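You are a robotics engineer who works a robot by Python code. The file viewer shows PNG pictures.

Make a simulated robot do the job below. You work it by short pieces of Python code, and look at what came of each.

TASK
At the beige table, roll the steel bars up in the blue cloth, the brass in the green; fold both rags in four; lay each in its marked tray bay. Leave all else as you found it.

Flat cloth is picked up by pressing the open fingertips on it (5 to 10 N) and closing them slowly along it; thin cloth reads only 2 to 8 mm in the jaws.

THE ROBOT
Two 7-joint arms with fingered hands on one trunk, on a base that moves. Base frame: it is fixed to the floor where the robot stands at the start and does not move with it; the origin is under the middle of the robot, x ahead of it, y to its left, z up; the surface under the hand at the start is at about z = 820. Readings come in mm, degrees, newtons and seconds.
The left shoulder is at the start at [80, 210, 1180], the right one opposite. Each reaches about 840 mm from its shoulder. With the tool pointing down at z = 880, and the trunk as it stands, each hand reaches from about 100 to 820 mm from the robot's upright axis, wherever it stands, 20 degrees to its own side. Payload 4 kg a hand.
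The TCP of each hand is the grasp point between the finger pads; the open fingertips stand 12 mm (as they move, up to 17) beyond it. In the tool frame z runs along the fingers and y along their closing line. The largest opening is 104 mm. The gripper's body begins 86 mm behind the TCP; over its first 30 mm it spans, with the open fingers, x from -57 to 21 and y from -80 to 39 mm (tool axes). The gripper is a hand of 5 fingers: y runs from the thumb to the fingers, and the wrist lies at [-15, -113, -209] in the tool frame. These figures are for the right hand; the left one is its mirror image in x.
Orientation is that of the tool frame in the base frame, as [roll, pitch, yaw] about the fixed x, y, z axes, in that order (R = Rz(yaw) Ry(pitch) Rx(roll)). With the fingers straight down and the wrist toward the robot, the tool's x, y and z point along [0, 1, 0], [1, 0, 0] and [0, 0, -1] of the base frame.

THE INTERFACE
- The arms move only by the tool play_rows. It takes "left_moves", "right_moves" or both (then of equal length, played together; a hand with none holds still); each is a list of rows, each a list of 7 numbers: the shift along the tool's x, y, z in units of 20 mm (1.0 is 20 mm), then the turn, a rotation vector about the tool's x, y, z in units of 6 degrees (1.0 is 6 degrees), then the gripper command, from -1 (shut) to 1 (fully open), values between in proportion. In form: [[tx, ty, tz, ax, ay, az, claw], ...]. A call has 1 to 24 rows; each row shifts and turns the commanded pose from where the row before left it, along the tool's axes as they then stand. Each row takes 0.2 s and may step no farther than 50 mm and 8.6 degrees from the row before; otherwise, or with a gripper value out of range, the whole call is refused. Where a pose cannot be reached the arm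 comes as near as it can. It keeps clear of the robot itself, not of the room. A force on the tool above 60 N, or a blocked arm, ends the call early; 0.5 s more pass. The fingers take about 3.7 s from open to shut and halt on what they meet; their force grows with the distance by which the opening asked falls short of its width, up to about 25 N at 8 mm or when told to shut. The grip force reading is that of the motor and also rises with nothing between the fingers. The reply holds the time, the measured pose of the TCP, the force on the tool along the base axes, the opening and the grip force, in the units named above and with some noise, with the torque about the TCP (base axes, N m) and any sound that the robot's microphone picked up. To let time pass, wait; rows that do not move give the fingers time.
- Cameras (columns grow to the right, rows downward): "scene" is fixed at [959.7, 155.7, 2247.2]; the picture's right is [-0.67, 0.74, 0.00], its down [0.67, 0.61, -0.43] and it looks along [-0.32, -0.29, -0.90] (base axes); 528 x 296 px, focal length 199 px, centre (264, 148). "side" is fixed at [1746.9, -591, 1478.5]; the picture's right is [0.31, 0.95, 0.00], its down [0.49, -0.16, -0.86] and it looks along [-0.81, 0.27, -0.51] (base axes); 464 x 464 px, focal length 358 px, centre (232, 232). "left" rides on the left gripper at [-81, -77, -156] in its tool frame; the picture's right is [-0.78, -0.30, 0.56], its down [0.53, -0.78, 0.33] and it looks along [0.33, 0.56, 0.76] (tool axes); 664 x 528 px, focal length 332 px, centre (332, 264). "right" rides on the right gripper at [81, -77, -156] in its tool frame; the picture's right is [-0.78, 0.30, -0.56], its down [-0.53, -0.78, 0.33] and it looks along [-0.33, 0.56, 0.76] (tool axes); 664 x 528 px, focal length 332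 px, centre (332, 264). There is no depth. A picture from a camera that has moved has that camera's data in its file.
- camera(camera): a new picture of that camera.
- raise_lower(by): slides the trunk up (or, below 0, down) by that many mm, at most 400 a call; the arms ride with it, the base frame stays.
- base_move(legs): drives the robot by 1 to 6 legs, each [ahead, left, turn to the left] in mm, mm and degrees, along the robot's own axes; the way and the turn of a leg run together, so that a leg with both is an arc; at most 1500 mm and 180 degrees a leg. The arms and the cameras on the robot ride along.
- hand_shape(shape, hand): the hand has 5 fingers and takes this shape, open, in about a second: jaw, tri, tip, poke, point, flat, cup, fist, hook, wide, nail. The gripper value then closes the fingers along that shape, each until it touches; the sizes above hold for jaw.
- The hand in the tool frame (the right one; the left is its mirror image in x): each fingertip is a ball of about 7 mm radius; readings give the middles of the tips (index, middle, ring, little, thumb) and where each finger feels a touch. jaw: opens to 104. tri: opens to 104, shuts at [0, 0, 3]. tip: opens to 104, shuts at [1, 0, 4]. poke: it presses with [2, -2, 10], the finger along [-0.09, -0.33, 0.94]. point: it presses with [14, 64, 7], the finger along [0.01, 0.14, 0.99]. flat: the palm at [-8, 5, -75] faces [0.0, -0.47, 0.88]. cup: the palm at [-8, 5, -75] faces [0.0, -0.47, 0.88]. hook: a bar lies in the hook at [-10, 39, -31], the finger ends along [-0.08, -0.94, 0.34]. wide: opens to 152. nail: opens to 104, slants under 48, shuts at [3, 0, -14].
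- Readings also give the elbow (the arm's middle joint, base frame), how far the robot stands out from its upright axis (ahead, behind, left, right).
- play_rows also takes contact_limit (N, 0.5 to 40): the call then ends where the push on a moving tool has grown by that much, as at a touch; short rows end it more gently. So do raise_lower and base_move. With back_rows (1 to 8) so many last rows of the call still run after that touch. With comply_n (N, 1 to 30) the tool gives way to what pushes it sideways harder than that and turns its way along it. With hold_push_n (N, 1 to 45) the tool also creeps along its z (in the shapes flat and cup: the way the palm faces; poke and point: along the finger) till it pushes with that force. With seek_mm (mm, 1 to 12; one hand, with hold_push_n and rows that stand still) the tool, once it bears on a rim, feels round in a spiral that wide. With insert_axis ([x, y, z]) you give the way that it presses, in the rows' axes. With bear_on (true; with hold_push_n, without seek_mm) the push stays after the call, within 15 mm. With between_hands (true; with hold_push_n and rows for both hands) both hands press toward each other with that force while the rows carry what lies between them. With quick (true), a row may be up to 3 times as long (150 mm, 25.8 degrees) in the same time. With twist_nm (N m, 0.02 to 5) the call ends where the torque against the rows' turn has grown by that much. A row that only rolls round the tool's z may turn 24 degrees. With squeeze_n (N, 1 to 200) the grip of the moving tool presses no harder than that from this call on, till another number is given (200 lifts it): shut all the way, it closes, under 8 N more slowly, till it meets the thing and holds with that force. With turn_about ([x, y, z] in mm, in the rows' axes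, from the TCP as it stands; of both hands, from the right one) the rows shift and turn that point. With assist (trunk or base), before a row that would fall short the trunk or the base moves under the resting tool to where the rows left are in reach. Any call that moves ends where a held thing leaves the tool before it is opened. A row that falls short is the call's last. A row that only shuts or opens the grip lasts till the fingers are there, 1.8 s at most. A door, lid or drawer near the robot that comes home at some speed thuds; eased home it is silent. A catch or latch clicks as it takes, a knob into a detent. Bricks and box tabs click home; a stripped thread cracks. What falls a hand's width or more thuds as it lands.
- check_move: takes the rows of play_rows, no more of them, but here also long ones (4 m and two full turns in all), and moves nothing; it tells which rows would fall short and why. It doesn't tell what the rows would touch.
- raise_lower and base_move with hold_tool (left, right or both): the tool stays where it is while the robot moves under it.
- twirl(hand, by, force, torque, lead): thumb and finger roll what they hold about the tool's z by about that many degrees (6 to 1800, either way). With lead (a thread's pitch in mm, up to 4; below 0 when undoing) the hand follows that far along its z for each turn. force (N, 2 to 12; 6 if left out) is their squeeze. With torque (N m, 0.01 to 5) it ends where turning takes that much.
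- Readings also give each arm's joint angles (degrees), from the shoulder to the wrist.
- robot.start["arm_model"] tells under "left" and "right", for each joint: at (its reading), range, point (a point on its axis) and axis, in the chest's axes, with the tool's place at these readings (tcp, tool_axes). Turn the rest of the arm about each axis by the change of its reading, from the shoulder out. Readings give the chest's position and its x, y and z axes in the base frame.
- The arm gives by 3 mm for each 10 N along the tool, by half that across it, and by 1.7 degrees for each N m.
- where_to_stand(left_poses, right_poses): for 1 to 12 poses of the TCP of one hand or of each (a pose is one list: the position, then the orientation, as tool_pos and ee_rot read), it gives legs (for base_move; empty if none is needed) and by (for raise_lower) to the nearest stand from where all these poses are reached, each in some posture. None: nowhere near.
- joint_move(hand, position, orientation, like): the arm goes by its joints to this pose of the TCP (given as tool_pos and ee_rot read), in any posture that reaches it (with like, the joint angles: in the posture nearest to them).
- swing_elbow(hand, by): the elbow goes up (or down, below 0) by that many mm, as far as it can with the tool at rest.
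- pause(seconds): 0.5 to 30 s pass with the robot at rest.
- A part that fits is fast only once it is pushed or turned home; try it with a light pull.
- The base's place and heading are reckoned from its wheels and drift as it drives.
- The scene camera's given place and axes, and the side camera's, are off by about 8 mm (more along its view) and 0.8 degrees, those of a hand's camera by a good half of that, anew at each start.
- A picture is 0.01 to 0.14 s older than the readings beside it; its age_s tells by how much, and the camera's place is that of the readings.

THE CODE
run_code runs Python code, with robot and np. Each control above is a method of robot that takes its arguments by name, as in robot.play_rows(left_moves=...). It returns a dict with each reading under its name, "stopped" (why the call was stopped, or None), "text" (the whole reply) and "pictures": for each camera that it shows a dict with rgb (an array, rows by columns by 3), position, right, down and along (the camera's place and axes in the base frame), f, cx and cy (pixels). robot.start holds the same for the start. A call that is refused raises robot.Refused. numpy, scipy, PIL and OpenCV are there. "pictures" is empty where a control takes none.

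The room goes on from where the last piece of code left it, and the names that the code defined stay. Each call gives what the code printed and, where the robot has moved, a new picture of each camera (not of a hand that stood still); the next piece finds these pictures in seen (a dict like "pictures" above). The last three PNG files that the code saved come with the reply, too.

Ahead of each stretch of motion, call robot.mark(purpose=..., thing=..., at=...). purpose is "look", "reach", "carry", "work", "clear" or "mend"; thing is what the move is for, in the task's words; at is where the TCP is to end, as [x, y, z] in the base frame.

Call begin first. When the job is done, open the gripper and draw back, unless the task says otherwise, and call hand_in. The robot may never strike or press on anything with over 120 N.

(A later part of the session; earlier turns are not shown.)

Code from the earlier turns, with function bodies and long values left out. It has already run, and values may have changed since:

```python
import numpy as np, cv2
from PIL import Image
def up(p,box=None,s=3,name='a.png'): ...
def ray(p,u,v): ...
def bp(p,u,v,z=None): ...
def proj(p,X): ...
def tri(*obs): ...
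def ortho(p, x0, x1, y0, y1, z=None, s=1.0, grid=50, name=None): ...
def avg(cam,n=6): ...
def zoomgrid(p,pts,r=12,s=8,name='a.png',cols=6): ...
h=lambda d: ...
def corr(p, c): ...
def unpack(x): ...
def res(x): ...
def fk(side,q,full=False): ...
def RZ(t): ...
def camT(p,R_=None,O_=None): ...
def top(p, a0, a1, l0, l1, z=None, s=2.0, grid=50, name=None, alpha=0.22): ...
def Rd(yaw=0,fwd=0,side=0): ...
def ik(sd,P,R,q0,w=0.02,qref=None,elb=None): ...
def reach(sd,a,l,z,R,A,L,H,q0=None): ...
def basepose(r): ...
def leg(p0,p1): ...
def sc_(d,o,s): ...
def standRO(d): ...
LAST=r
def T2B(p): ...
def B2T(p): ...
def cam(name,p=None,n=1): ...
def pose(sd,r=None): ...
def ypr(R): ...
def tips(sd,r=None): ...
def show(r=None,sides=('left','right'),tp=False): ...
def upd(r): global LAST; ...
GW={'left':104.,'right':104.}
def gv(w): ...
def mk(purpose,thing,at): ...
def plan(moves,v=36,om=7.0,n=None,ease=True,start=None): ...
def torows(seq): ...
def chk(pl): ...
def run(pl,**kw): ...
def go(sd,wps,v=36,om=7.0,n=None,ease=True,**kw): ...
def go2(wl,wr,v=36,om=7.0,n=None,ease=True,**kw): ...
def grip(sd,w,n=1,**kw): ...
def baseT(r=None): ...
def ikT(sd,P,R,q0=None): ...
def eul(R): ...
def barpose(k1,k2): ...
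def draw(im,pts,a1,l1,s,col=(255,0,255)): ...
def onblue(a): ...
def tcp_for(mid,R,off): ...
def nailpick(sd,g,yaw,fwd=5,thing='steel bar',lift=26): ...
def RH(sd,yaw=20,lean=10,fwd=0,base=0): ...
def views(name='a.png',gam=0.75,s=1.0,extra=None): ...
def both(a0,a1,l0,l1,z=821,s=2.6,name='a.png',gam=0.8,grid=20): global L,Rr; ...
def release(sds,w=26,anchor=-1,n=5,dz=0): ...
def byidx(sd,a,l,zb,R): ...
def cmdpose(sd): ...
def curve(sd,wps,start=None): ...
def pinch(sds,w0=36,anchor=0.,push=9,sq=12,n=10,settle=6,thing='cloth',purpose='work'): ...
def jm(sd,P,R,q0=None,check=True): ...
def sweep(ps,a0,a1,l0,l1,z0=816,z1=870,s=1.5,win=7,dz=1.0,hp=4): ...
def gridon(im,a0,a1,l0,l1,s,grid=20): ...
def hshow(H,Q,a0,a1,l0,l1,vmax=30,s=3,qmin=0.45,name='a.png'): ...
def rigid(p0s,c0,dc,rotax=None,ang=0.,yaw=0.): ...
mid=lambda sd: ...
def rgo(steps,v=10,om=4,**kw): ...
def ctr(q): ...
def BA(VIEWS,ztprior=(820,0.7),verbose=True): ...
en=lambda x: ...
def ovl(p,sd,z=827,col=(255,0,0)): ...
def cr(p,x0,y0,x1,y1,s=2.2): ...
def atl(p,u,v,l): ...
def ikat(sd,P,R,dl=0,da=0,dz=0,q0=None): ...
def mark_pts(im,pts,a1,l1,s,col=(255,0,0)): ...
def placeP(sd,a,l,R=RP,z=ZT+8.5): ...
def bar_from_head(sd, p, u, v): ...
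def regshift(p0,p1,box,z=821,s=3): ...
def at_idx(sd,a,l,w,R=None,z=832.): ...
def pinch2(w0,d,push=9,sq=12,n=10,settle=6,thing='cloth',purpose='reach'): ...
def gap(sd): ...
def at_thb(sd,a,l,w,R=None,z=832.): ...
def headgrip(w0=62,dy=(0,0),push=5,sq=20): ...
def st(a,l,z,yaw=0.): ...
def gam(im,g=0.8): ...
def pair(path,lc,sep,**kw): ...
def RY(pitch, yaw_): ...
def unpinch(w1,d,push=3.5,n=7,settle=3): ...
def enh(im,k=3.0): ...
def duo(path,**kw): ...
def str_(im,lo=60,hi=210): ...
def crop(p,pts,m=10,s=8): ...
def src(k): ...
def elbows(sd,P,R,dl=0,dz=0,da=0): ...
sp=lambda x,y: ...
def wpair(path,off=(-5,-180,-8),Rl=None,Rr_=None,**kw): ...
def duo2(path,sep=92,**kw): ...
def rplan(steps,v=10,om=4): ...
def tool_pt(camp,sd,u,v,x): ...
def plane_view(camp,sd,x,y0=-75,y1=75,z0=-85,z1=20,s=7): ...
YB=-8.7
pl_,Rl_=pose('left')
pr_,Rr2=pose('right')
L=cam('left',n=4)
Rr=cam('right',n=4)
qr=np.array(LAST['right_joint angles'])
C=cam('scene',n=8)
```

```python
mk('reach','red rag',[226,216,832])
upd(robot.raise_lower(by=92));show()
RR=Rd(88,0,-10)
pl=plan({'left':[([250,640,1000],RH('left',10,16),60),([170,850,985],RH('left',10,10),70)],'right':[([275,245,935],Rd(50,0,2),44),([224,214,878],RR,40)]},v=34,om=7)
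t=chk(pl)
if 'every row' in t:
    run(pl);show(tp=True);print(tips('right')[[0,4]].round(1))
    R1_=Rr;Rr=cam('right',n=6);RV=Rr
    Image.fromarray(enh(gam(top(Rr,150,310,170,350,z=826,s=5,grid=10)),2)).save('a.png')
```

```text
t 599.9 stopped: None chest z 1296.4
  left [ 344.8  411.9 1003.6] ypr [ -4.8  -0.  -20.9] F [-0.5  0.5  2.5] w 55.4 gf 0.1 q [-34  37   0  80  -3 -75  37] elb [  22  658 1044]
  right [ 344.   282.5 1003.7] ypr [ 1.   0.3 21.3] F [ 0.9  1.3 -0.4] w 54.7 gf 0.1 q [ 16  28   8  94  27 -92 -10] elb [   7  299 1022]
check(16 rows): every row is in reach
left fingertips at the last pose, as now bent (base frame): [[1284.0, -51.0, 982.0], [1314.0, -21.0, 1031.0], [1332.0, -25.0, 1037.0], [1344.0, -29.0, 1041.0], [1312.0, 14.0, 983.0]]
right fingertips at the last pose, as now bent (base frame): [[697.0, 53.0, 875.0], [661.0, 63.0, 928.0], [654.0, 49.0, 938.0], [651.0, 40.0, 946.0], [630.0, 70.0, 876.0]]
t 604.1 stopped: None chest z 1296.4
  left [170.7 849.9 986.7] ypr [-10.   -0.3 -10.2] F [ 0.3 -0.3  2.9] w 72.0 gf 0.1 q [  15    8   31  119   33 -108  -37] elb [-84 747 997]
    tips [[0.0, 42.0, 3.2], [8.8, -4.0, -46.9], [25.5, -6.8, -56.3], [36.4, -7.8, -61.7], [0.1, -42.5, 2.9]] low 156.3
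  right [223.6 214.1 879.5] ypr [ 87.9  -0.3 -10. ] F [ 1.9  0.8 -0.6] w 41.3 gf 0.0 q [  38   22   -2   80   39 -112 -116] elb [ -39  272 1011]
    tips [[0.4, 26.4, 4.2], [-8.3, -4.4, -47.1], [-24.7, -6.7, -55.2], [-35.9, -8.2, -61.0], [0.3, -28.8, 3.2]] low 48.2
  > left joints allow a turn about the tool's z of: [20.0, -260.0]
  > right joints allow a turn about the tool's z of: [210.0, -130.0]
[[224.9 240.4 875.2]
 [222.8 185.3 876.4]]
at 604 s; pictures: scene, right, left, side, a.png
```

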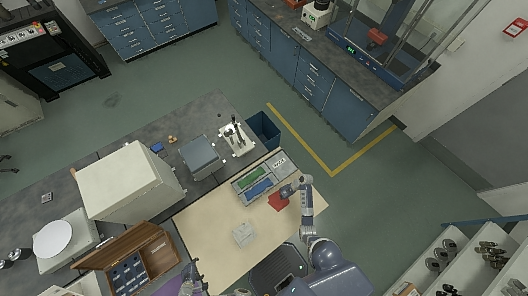

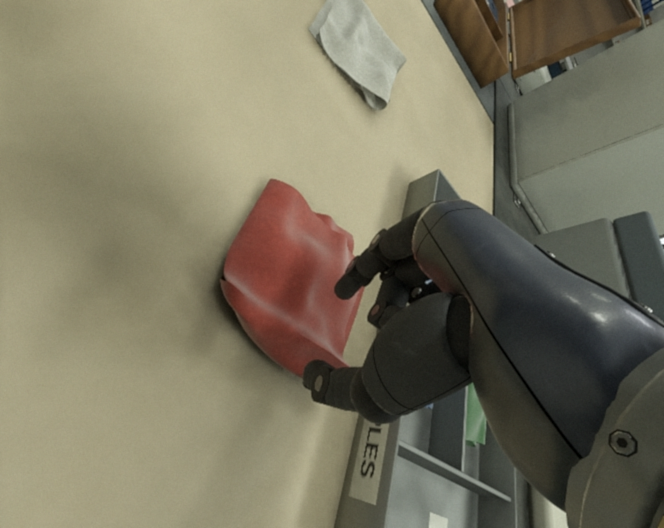

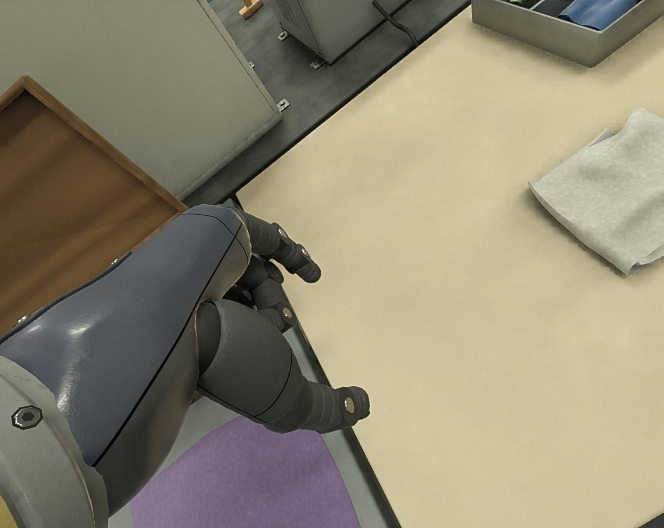

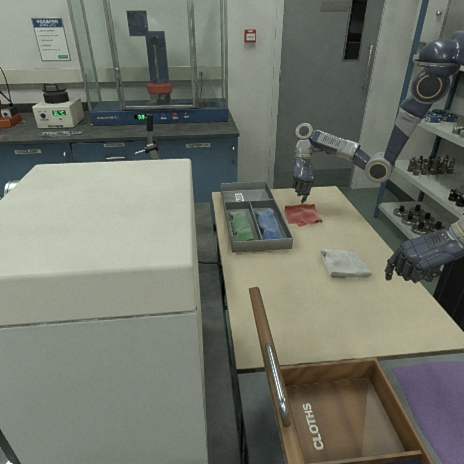

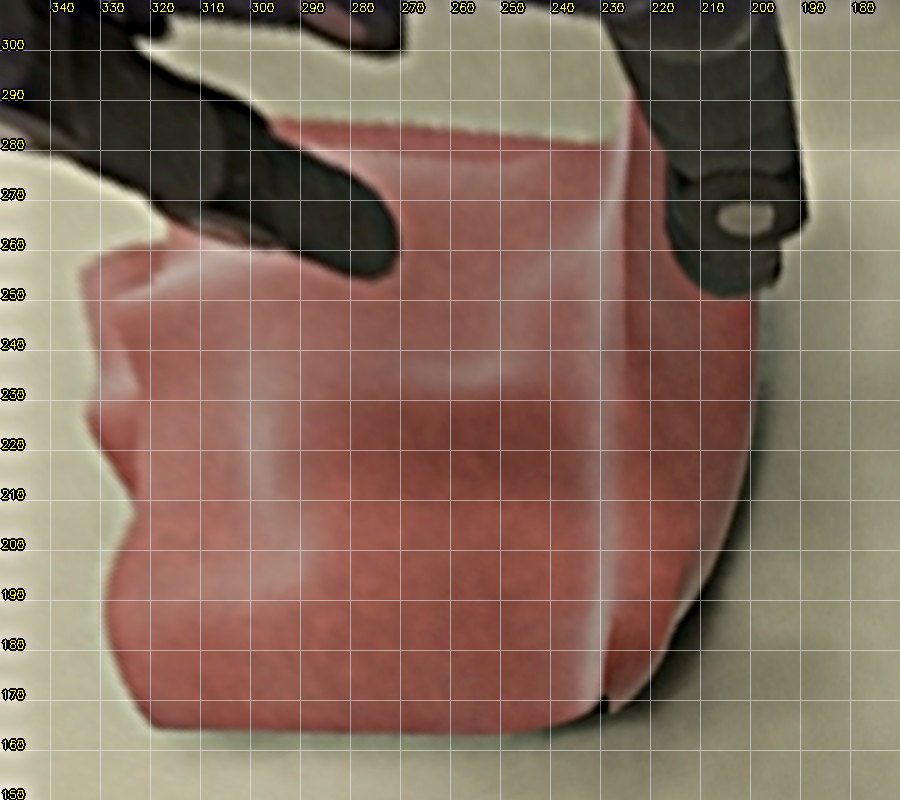

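```python
PR=np.array([225,218.5,832.])
go('right',[(PR+[0,0,22],RR,40),(PR+[0,0,2],RR,40)],v=13);print(tips('right')[[0,4]].round(1),LAST['stopped'])
Rr0=cam('right')
pinch2({'right':40},{'right':np.zeros(3)},push=10,n=11,settle=5,thing='red rag')
Rr=cam('right',n=2)
Image.fromarray(enh(gam(np.hstack([cv2.resize(X['rgb'][170:430,170:400],None,fx=3,fy=3,interpolation=cv2.INTER_CUBIC) for X in(Rr0,Rr)]),0.7),1.5)).save('a.png')
S=cam('side',n=4);im,o=crop(S,[[150,190,820],[310,190,820],[150,350,820],[310,350,820],[225,220,900]],4,16);Image.fromarray(im).save('c.png')
```

```text
[[225.9 244.7 829.7]
 [224.1 189.5 830.7]] None
t 611.7 stopped: None chest z 1296.5
  right [225.8 218.6 831.3] ypr [ 88.1   0.1 -10.1] F [ 0.3  0.4 11.5] w 10.9 gf 12.6 q [  38   20   -3   72   38 -104 -121] elb [ -46  277 1008]
    tips [[1.0, 8.0, 1.3], [-9.1, -2.2, -58.9], [-25.0, -5.4, -66.0], [-38.1, -6.2, -72.1], [0.2, -7.5, 0.8]] low 2.9
  > left_mean force: [-0.96, -2.0, 1.61]
  > right_mean force: [-0.09, -0.02, 9.46]
  > right joints allow a turn about the tool's z of: [240.0, -130.0]
right [[225.3 226.6 829.9]
 [225.5 211.1 830.5]] gap 15.5
at 612 s; pictures: scene, right, side, a.png, c.png
```

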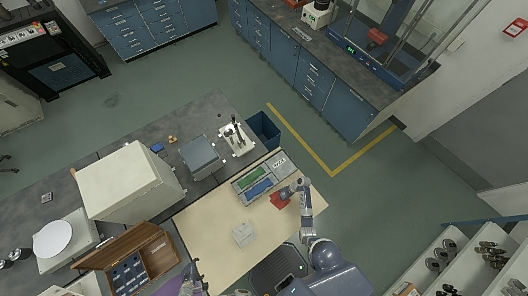

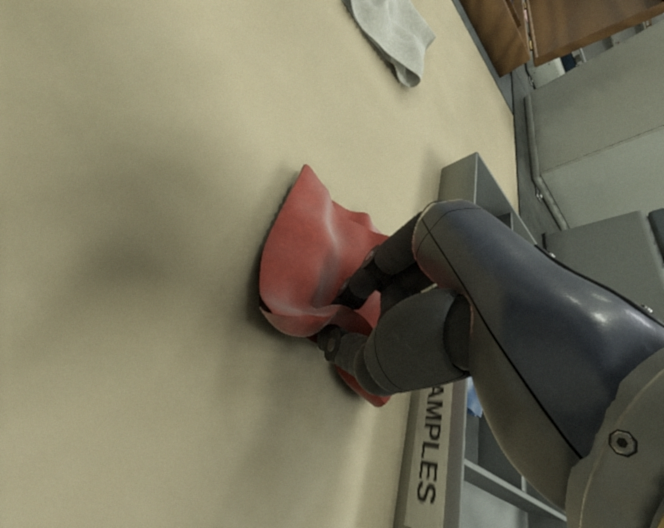

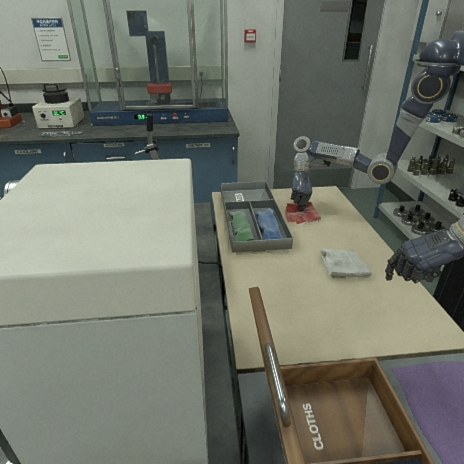

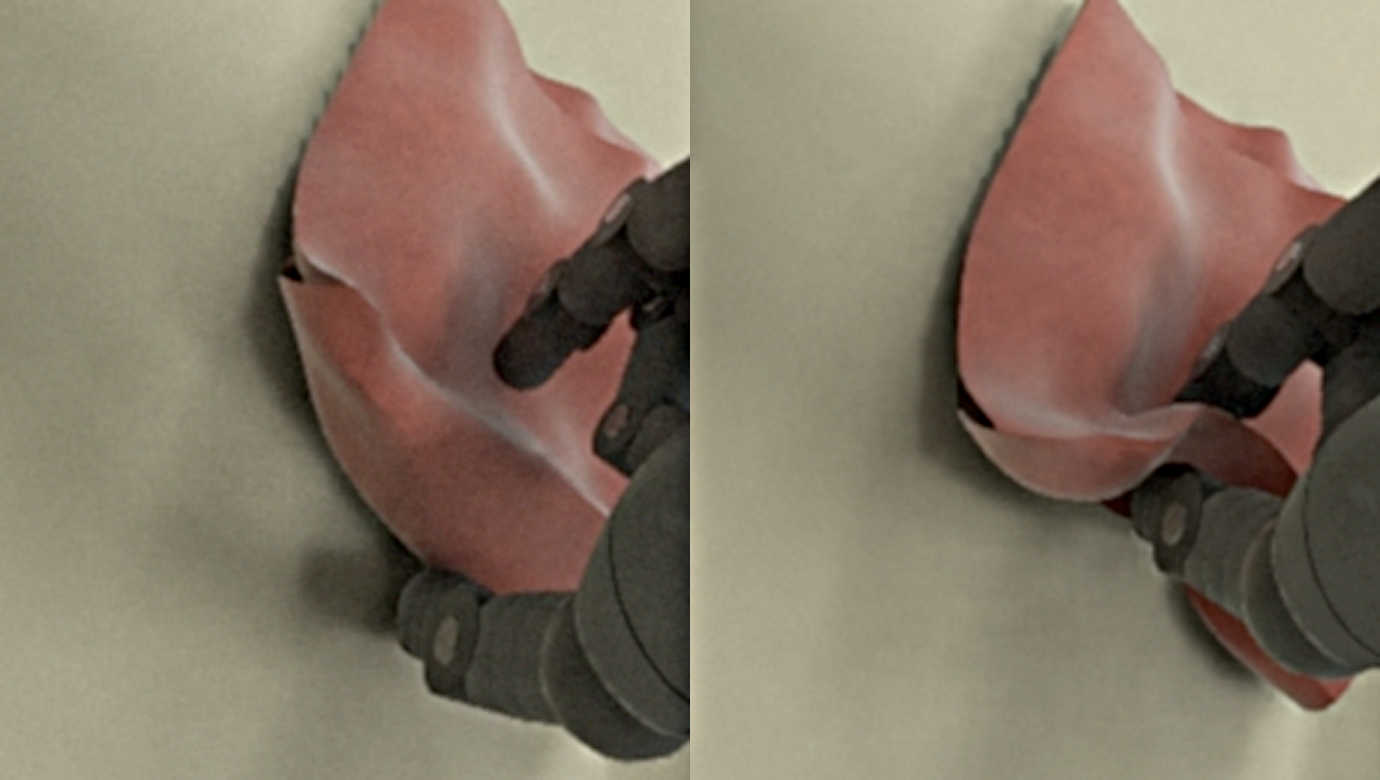

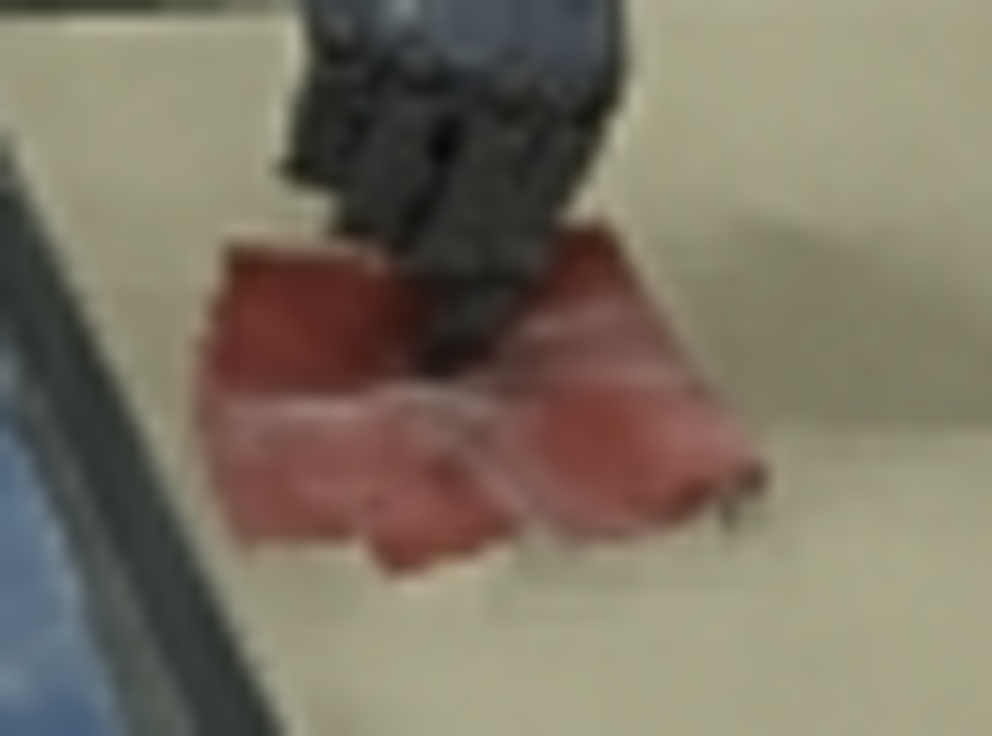

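```python
pl=plan({'right':[([226,220,848],RR),([230,232,900],Rd(80,-6,-10)),([242,228,962],Rd(64,-8,-10))]},v=15,om=5)
t=chk(pl)
if 'every row' in t:
    mk('carry','red rag',[362,95,846])
    run(pl);show(sides=['right']);print(gap('right'))
    Rr=cam('right',n=3);S=cam('side',n=6);C=cam('scene',n=4)
    Image.fromarray(enh(gam(cv2.resize(Rr['rgb'][200:460,170:430],None,fx=4,fy=4,interpolation=cv2.INTER_CUBIC),0.7),1.5)).save('a.png')
    im,o=crop(S,[[150,190,820],[330,190,820],[150,300,820],[330,300,820],[240,228,990]],4,14);Image.fromarray(gam(im,0.8)).save('c.png');print(o)
```

```text
check(11 rows): every row is in reach
right fingertips at the last pose, as now bent (base frame): [[681.0, 37.0, 960.0], [680.0, 38.0, 1022.0], [670.0, 28.0, 1032.0], [663.0, 19.0, 1039.0], [669.0, 45.0, 963.0]]
t 614.3 stopped: None chest z 1296.4
  right [242.1 227.9 962.8] ypr [64.1 -8.1 -9.7] F [ 0.6  0.7 -3.3] w 8.3 gf 4.7 q [  31   22   -2   99   33 -111  -82] elb [ -30  280 1012]
  > right joints allow a turn about the tool's z of: [160.0, -160.0]
15.6
(np.int64(268), np.int64(167))
at 615 s; pictures: scene, right, side, a.png, c.png
```

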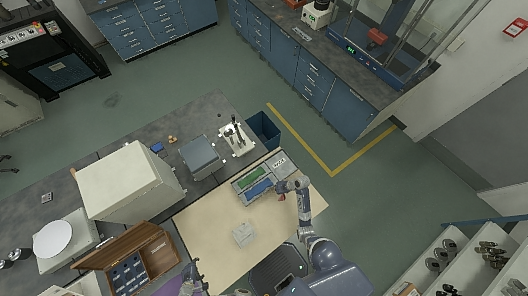

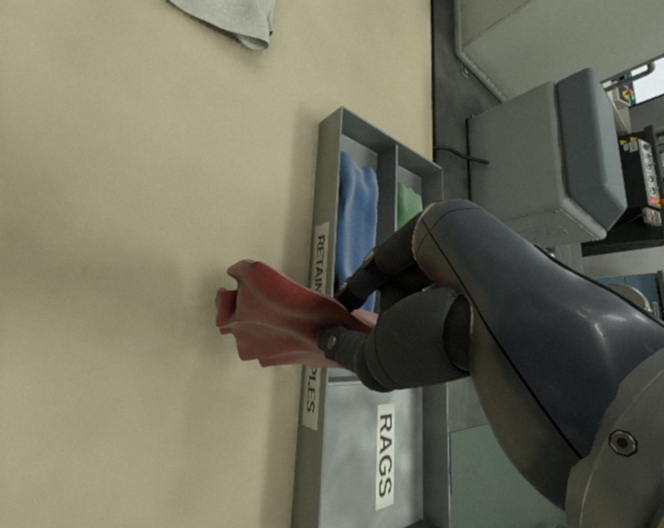

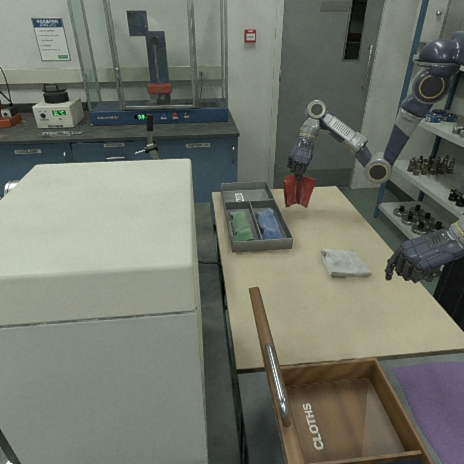

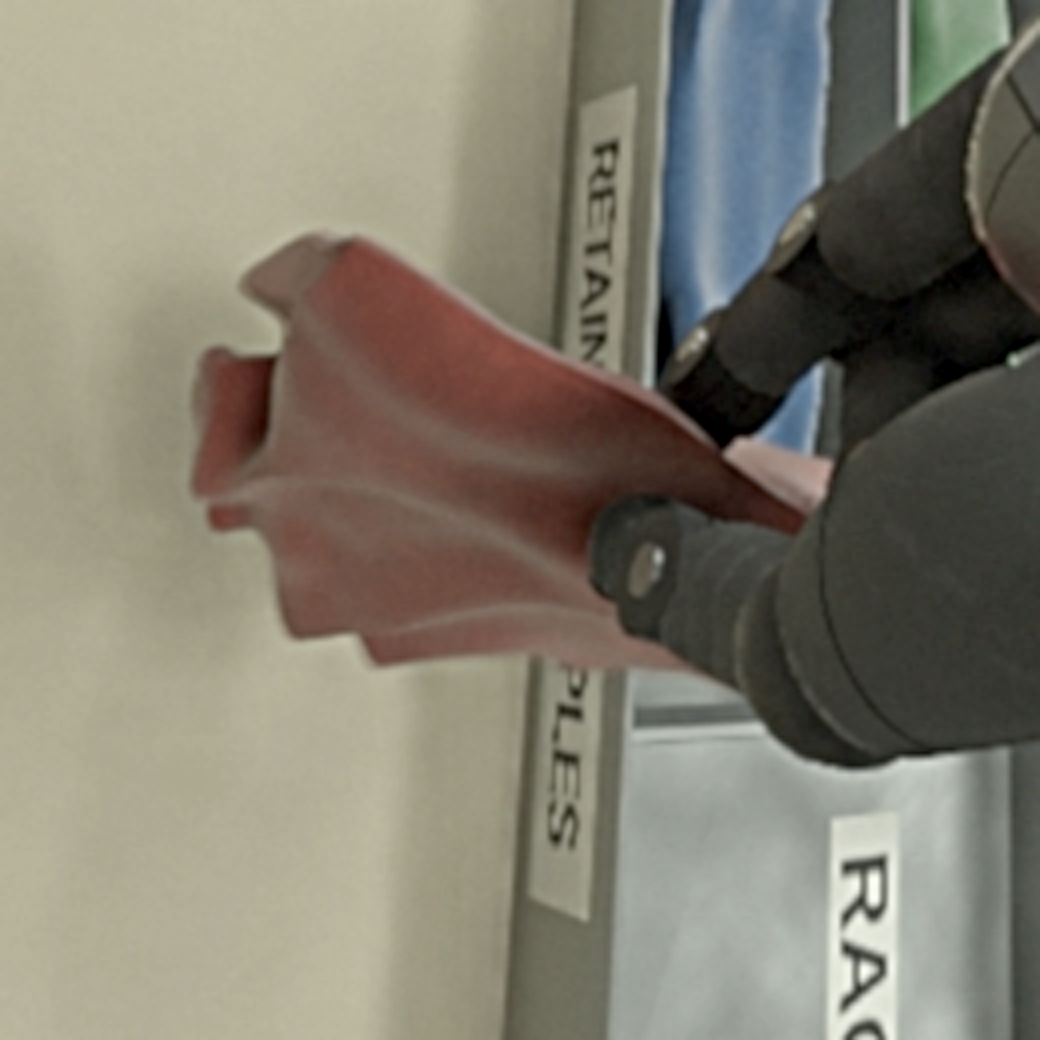

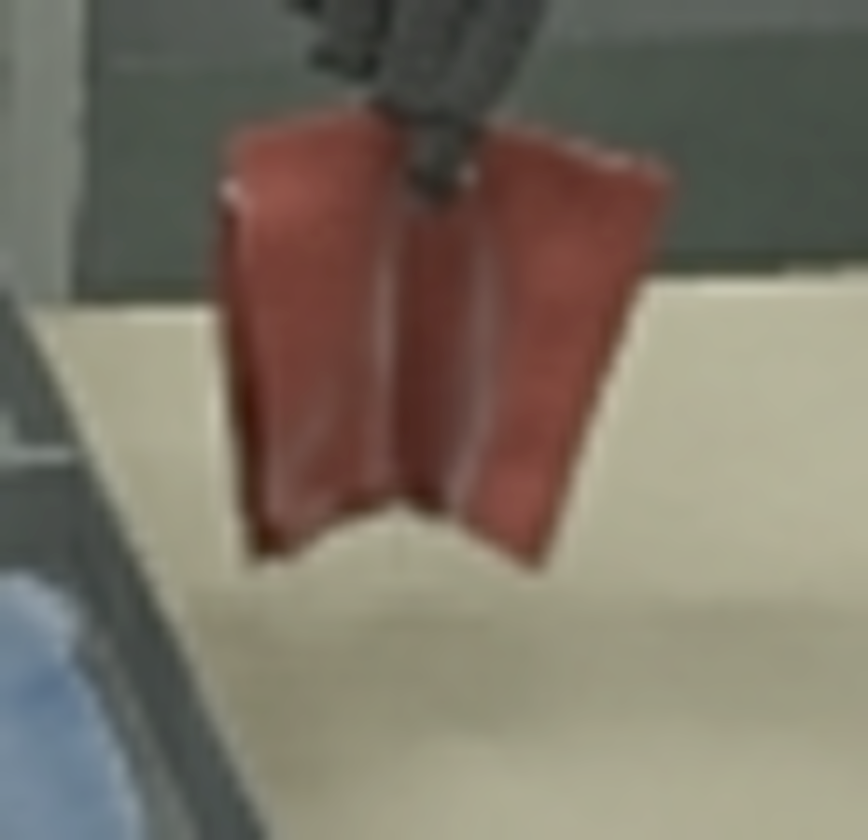

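```python
RBy=Rd(2,10,-8)
pl=plan({'right':[([285,175,988],Rd(44,-2,-10)),([375,112,988],Rd(16,6,-9)),([462,94,968],RBy)]},v=22,om=6)
pl_all=plan({'right':[([285,175,988],Rd(44,-2,-10)),([375,112,988],Rd(16,6,-9)),([462,94,968],RBy),([470,94,932],RBy),([364,94,846],RBy)]},v=30,om=7)
t=chk(pl_all)
if 'every row' in t:
    run(pl);show(sides=['right']);print(gap('right'))
    Rr=cam('right',n=3);S=cam('side',n=6)
    Image.fromarray(enh(gam(top(Rr,300,540,-20,210,z=860,s=4,grid=10),0.7),1.5)).save('a.png')
    im,o=crop(S,[[330,10,820],[520,10,820],[330,200,820],[520,200,820],[460,94,1000]],4,14);Image.fromarray(gam(im,0.8)).save('c.png');print(o)
```

```text
check(18 rows): every row is in reach
right fingertips at the last pose, as now bent (base frame): [[517.0, -60.0, 846.0], [520.0, -39.0, 905.0], [504.0, -31.0, 913.0], [494.0, -29.0, 920.0], [518.0, -45.0, 844.0]]
t 619.4 stopped: None chest z 1296.4
  right [462.2  93.2 969.1] ypr [ 2.  10.3 -8.3] F [ 3.1 -1.8  0.3] w 7.0 gf 5.7 q [ 24  44   8  60  15 -60 -39] elb [  65  254 1067]
  > right joints allow a turn about the tool's z of: [120.0, -60.0]
15.0
(np.int64(216), np.int64(154))
at 620 s; pictures: scene, right, side, a.png, c.png
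```

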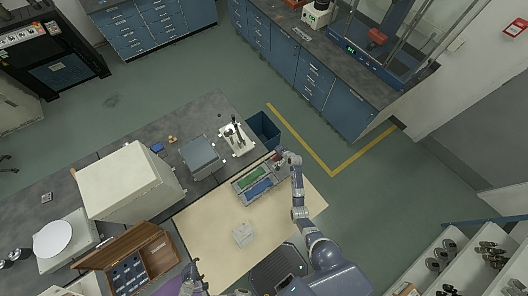

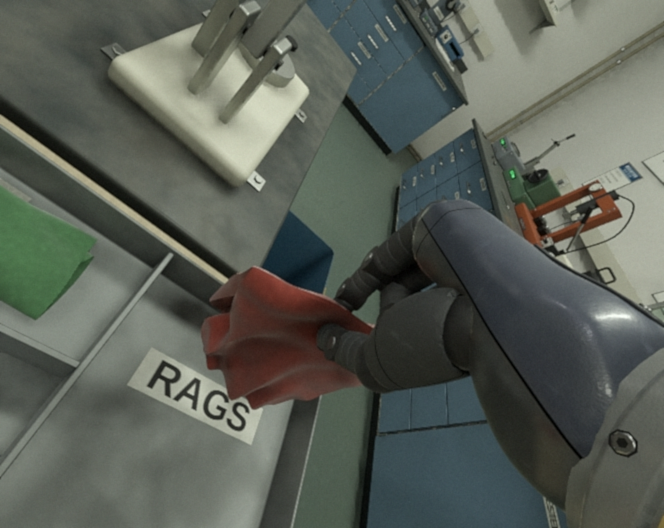

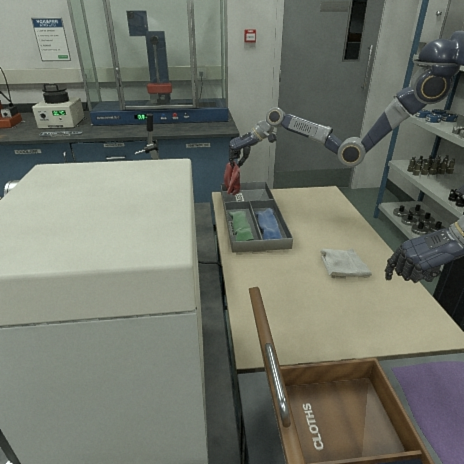

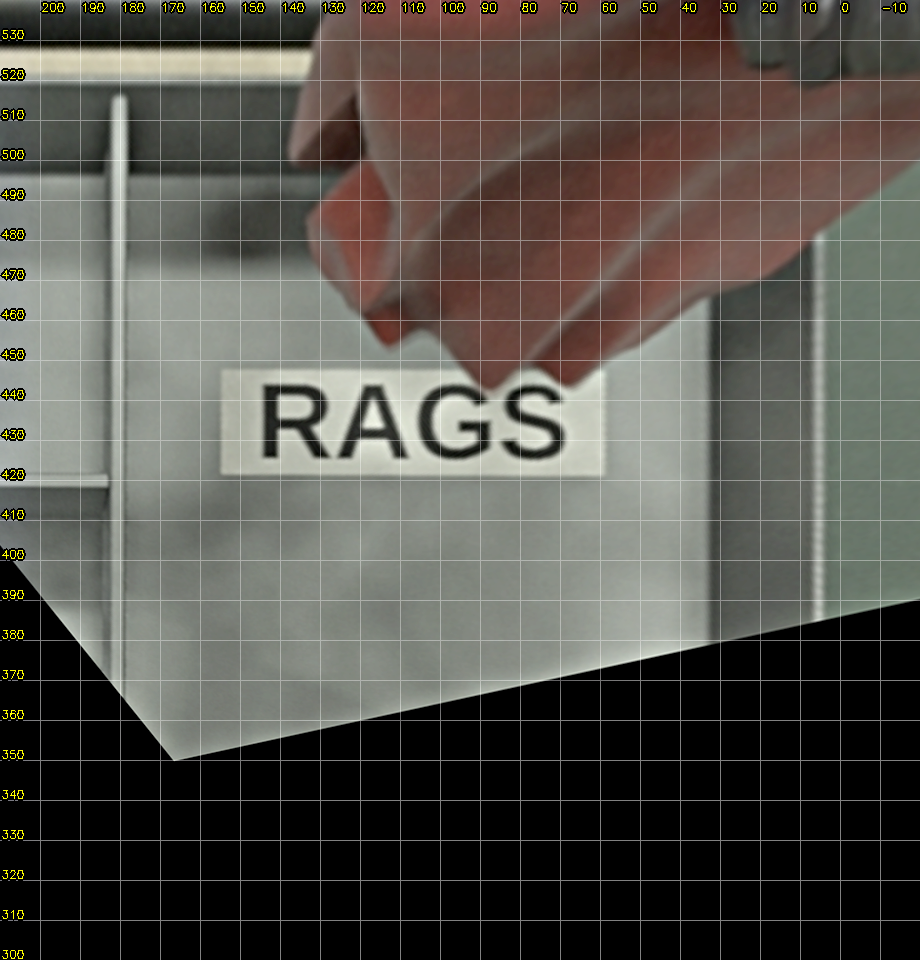

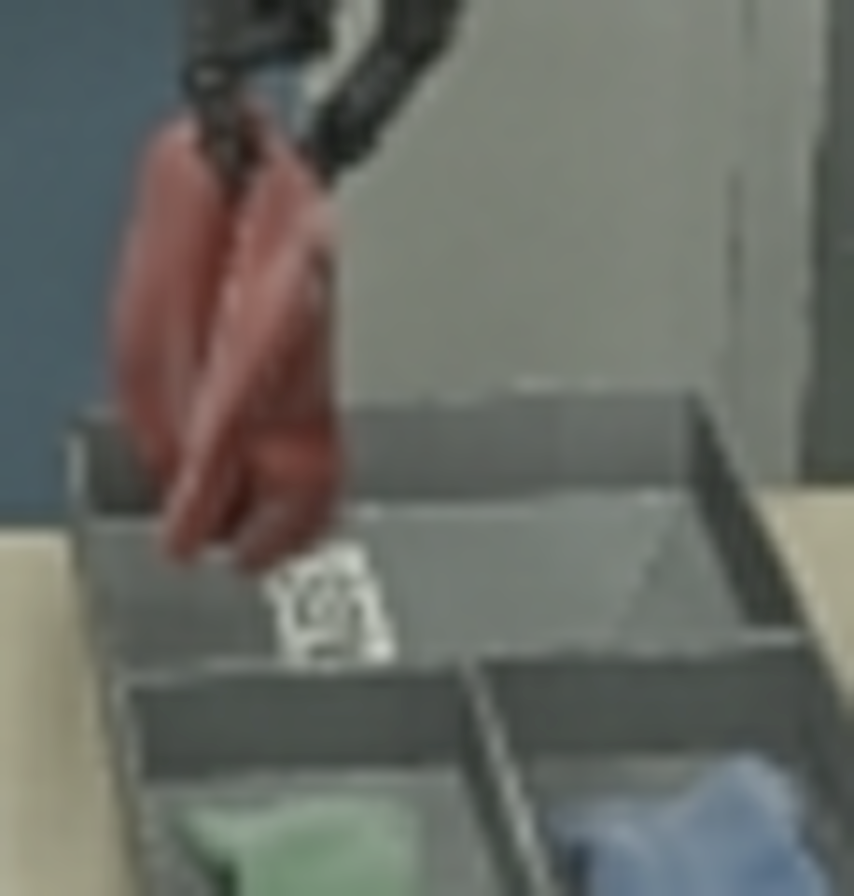

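```python
mk('carry','red rag',[360,93,846])
go('right',[([470,93,940],RBy),([453,93,931],),([422,93,920],),([392,93,897],),([370,93,868],),([360,93,846],Rd(2,8,-8))],v=13,om=5);show(sides=['right']);print(gap('right'))
Rr=cam('right',n=4);S=cam('side',n=6);C=cam('scene',n=6)
Image.fromarray(np.hstack([enh(gam(top(X,310,530,-10,200,z=830,s=3.3,grid=20),0.7),1.5) for X in(Rr,C)])).save('a.png')
im,o=crop(S,[[330,10,820],[520,10,820],[330,200,820],[520,200,820],[360,94,930]],4,14);Image.fromarray(gam(im,0.8)).save('c.png');print(o)
```

```text
t 623.8 stopped: None chest z 1296.4
  right [359.9  93.9 846.6] ypr [ 1.9  8.  -7.8] F [ 3.4 -1.4  0. ] w 7.0 gf 5.0 q [ 28  23  10  68  23 -53 -50] elb [ -21  286 1013]
  > right joints allow a turn about the tool's z of: [150.0, -80.0]
15.0
(np.int64(216), np.int64(170))
at 624 s; pictures: scene, right, side, a.png, c.png
```

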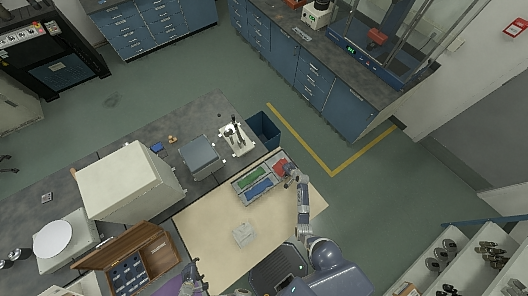

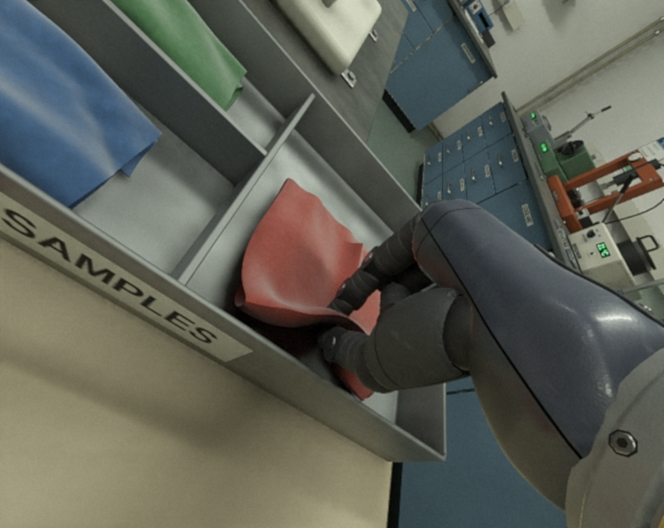

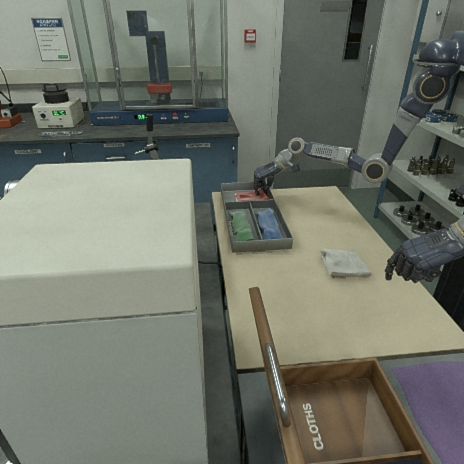

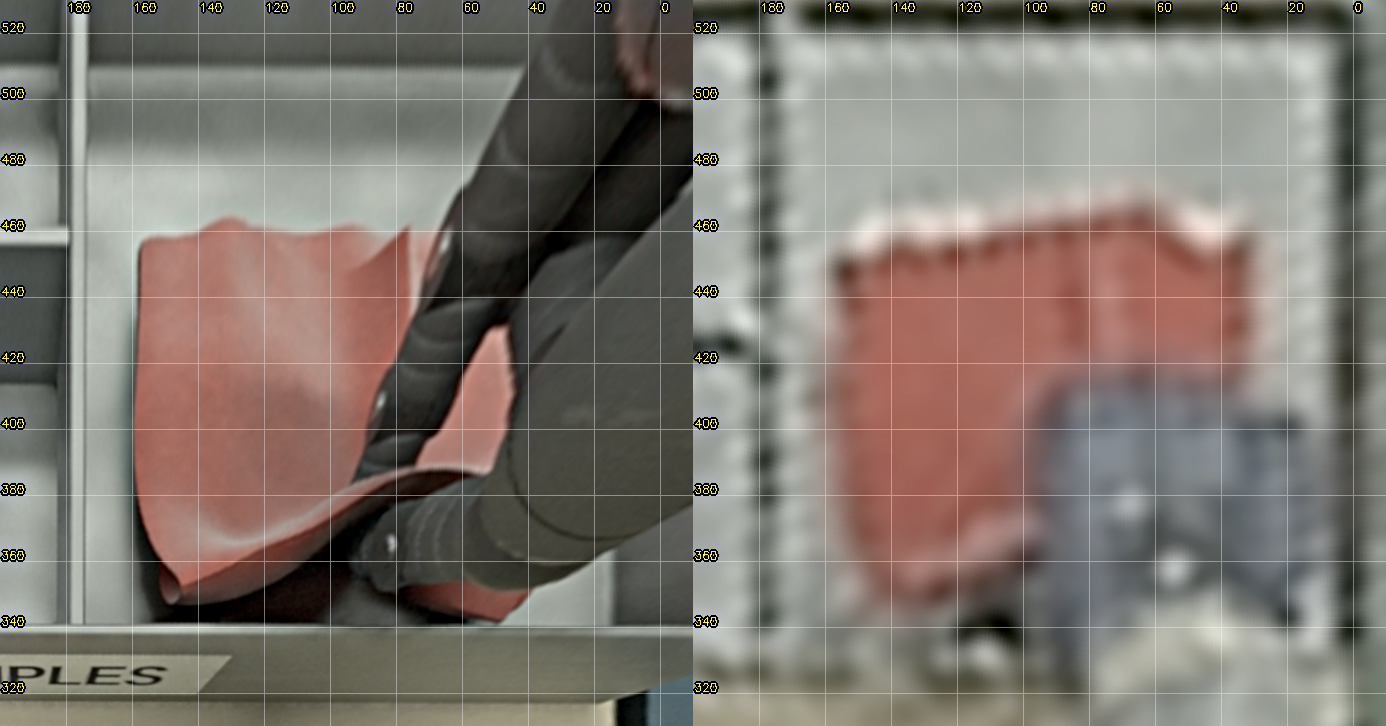

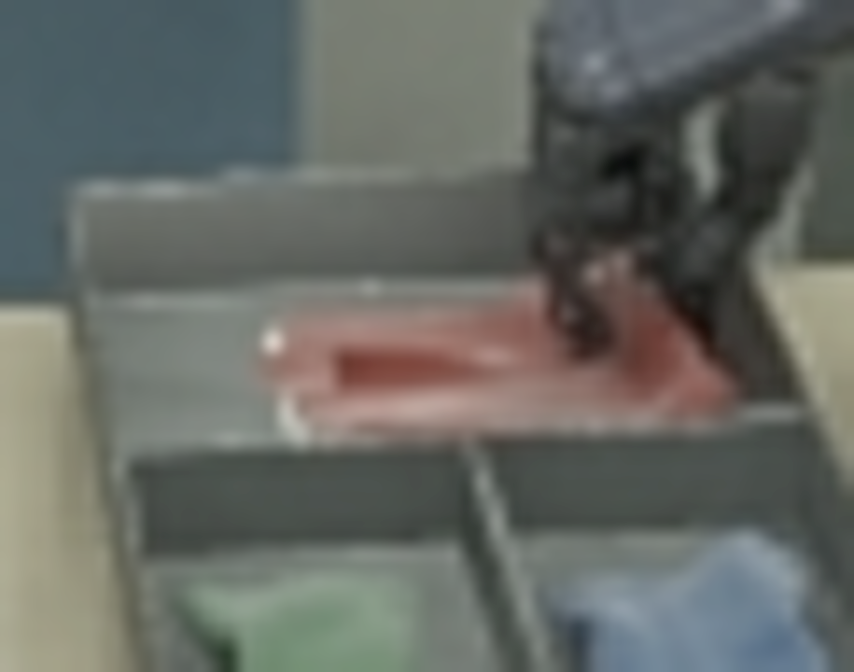

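```python
mk('clear','red rag',[320,130,925])
p,R=pose('right')
run({'right':[(p,R,0),(p+[0,0,-2],R,12),(p+[1,0,-3],R,24),(p+[1,0,-3],R,24)]})
go('right',[(p+[-1,0,16],R,28),(p+[-12,4,48],R,34),([322,110,925],Rd(14,4,0),40)],v=14);show(sides=['right'])
Rr=cam('right',n=6);S=cam('side',n=6);C=cam('scene',n=6);RV2=Rr
Image.fromarray(np.hstack([enh(gam(top(X,310,530,-10,200,z=830,s=3.3,grid=20),0.7),1.5) for X in(Rr,C)])).save('a.png')
im,o=crop(S,[[330,10,820],[520,10,820],[330,200,820],[520,200,820],[360,94,930]],4,14);Image.fromarray(gam(im,0.8)).save('c.png');print(o)
Image.fromarray(enh(gam(cv2.resize(Rr['rgb'][120:380,170:430],None,fx=4,fy=4,interpolation=cv2.INTER_CUBIC),0.7),1.5)).save('b.png')
```

```text
t 627.1 stopped: None chest z 1296.4
  right [320.6 109.8 925.1] ypr [14.2  3.9 -0. ] F [ 0.8 -0.5 -0.8] w 40.3 gf 0.0 q [ 33  29  11  78  29 -83 -56] elb [  -3  262 1025]
  > right joints allow a turn about the tool's z of: [200.0, -100.0]
(np.int64(216), np.int64(170))
at 627 s; pictures: scene, right, side, a.png, c.png, b.png
```

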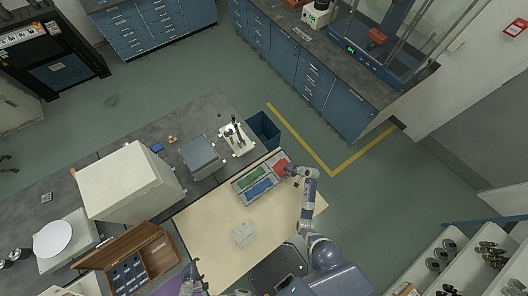

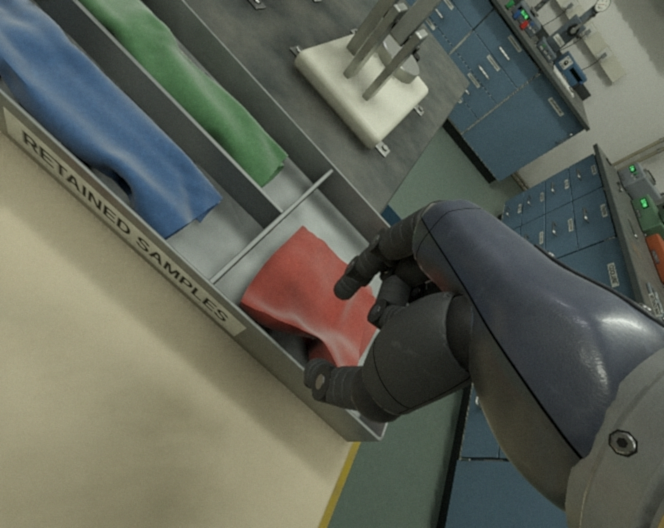

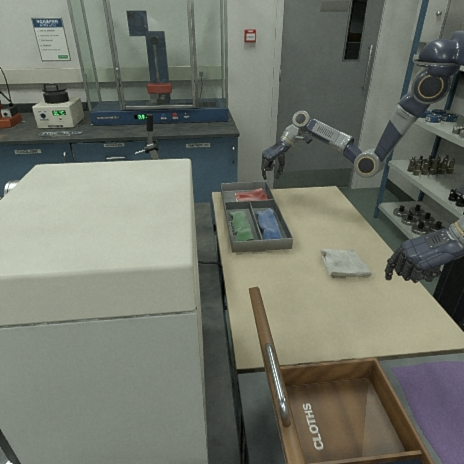

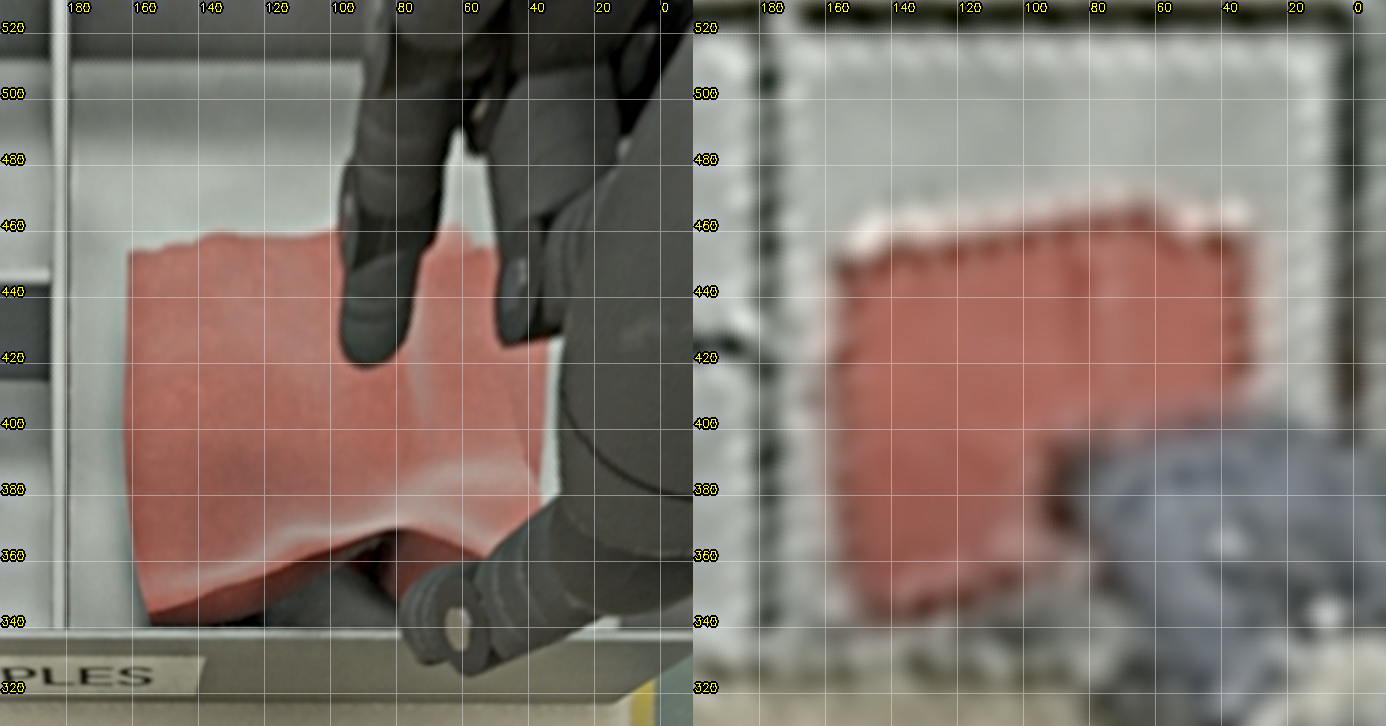

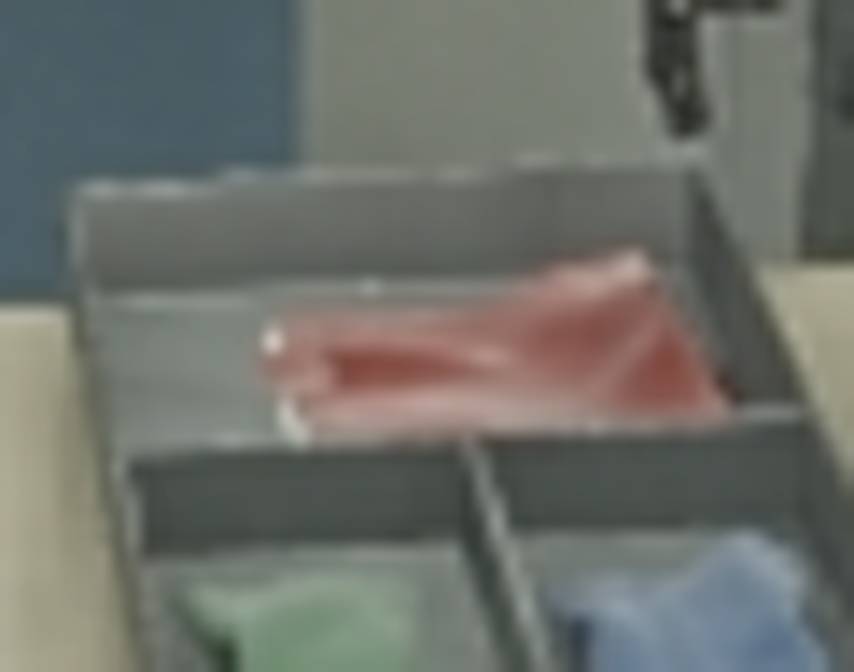

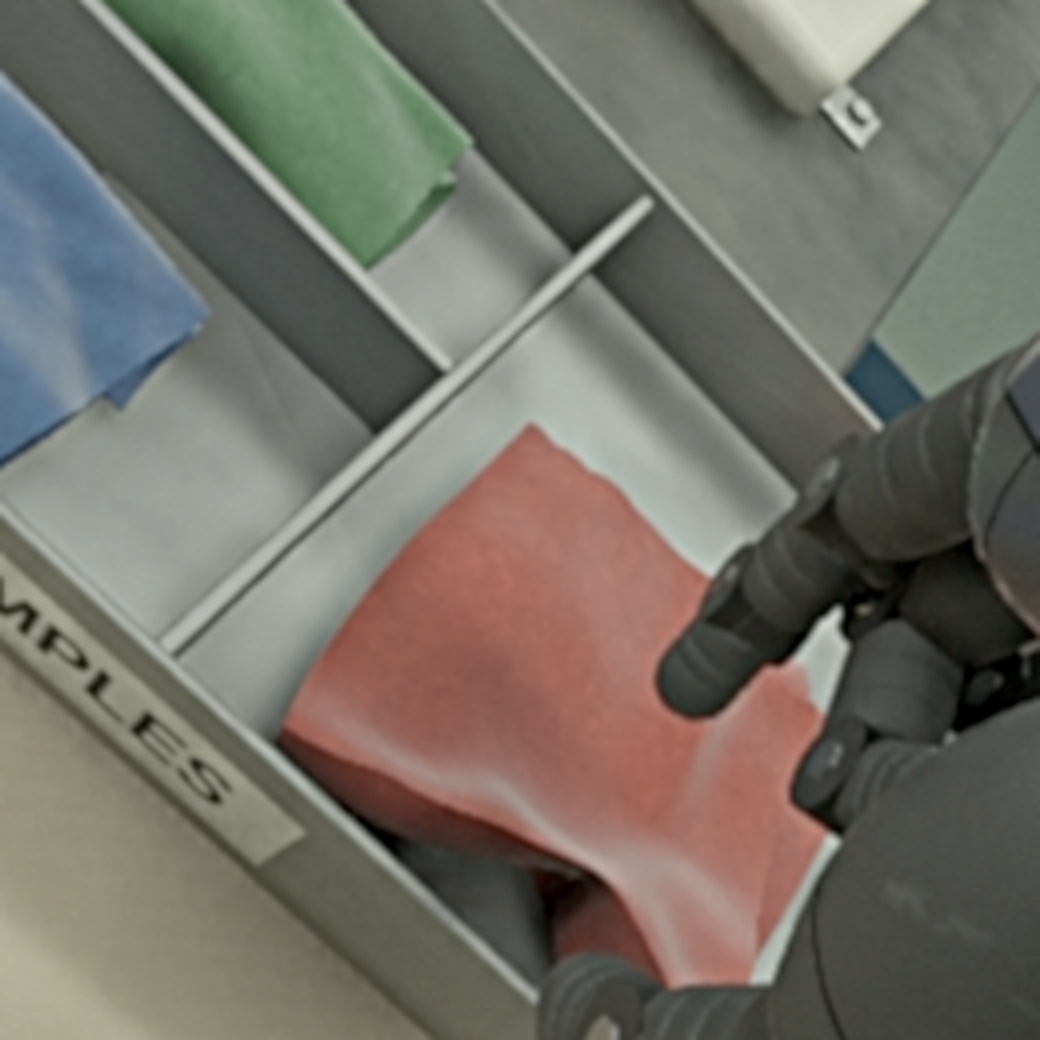

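```python
S=cam('side',n=12)
for l_ in(60,75,90): print(l_,atl(S,216+635/14,170+258/14,l_).round(1))
print('floor/right wall corner check',atl(S,216+80/14,170+300/14,7).round(1),atl(S,216+700/14,170+160/14,5).round(1),atl(S,216+75/14,170+190/14,5).round(1))
print('peak',tri((Rr,170+600/4,120+880/4),(S,216+635/14,170+258/14)),tri((Rr,170+650/4,120+930/4),(S,216+635/14,170+258/14)))
im,o=crop(S,[[330,10,820],[470,10,820],[330,180,820],[470,180,820],[360,94,870]],3,22);Image.fromarray(enh(gam(im,0.8),1.5)).save('c.png');print(o)
```

```text
60 [351.6  60.  852.8]
75 [354.5  75.  859.6]
90 [357.5  90.  866.5]
floor/right wall corner check [515.4   7.  824. ] [321.4   5.  859.7] [516.   5. 860.]
peak (array([353.6830744 ,  89.57831539, 862.50605915]), [array([ 5.7, -2.4]), array([0.9, 0.8])]) (array([353.03591272,  75.04681013, 858.03351694]), [array([ 2.3, -0.9]), array([0.3, 0.3])])
(np.int64(229), np.int64(185))
at 627 s; pictures: c.png
```

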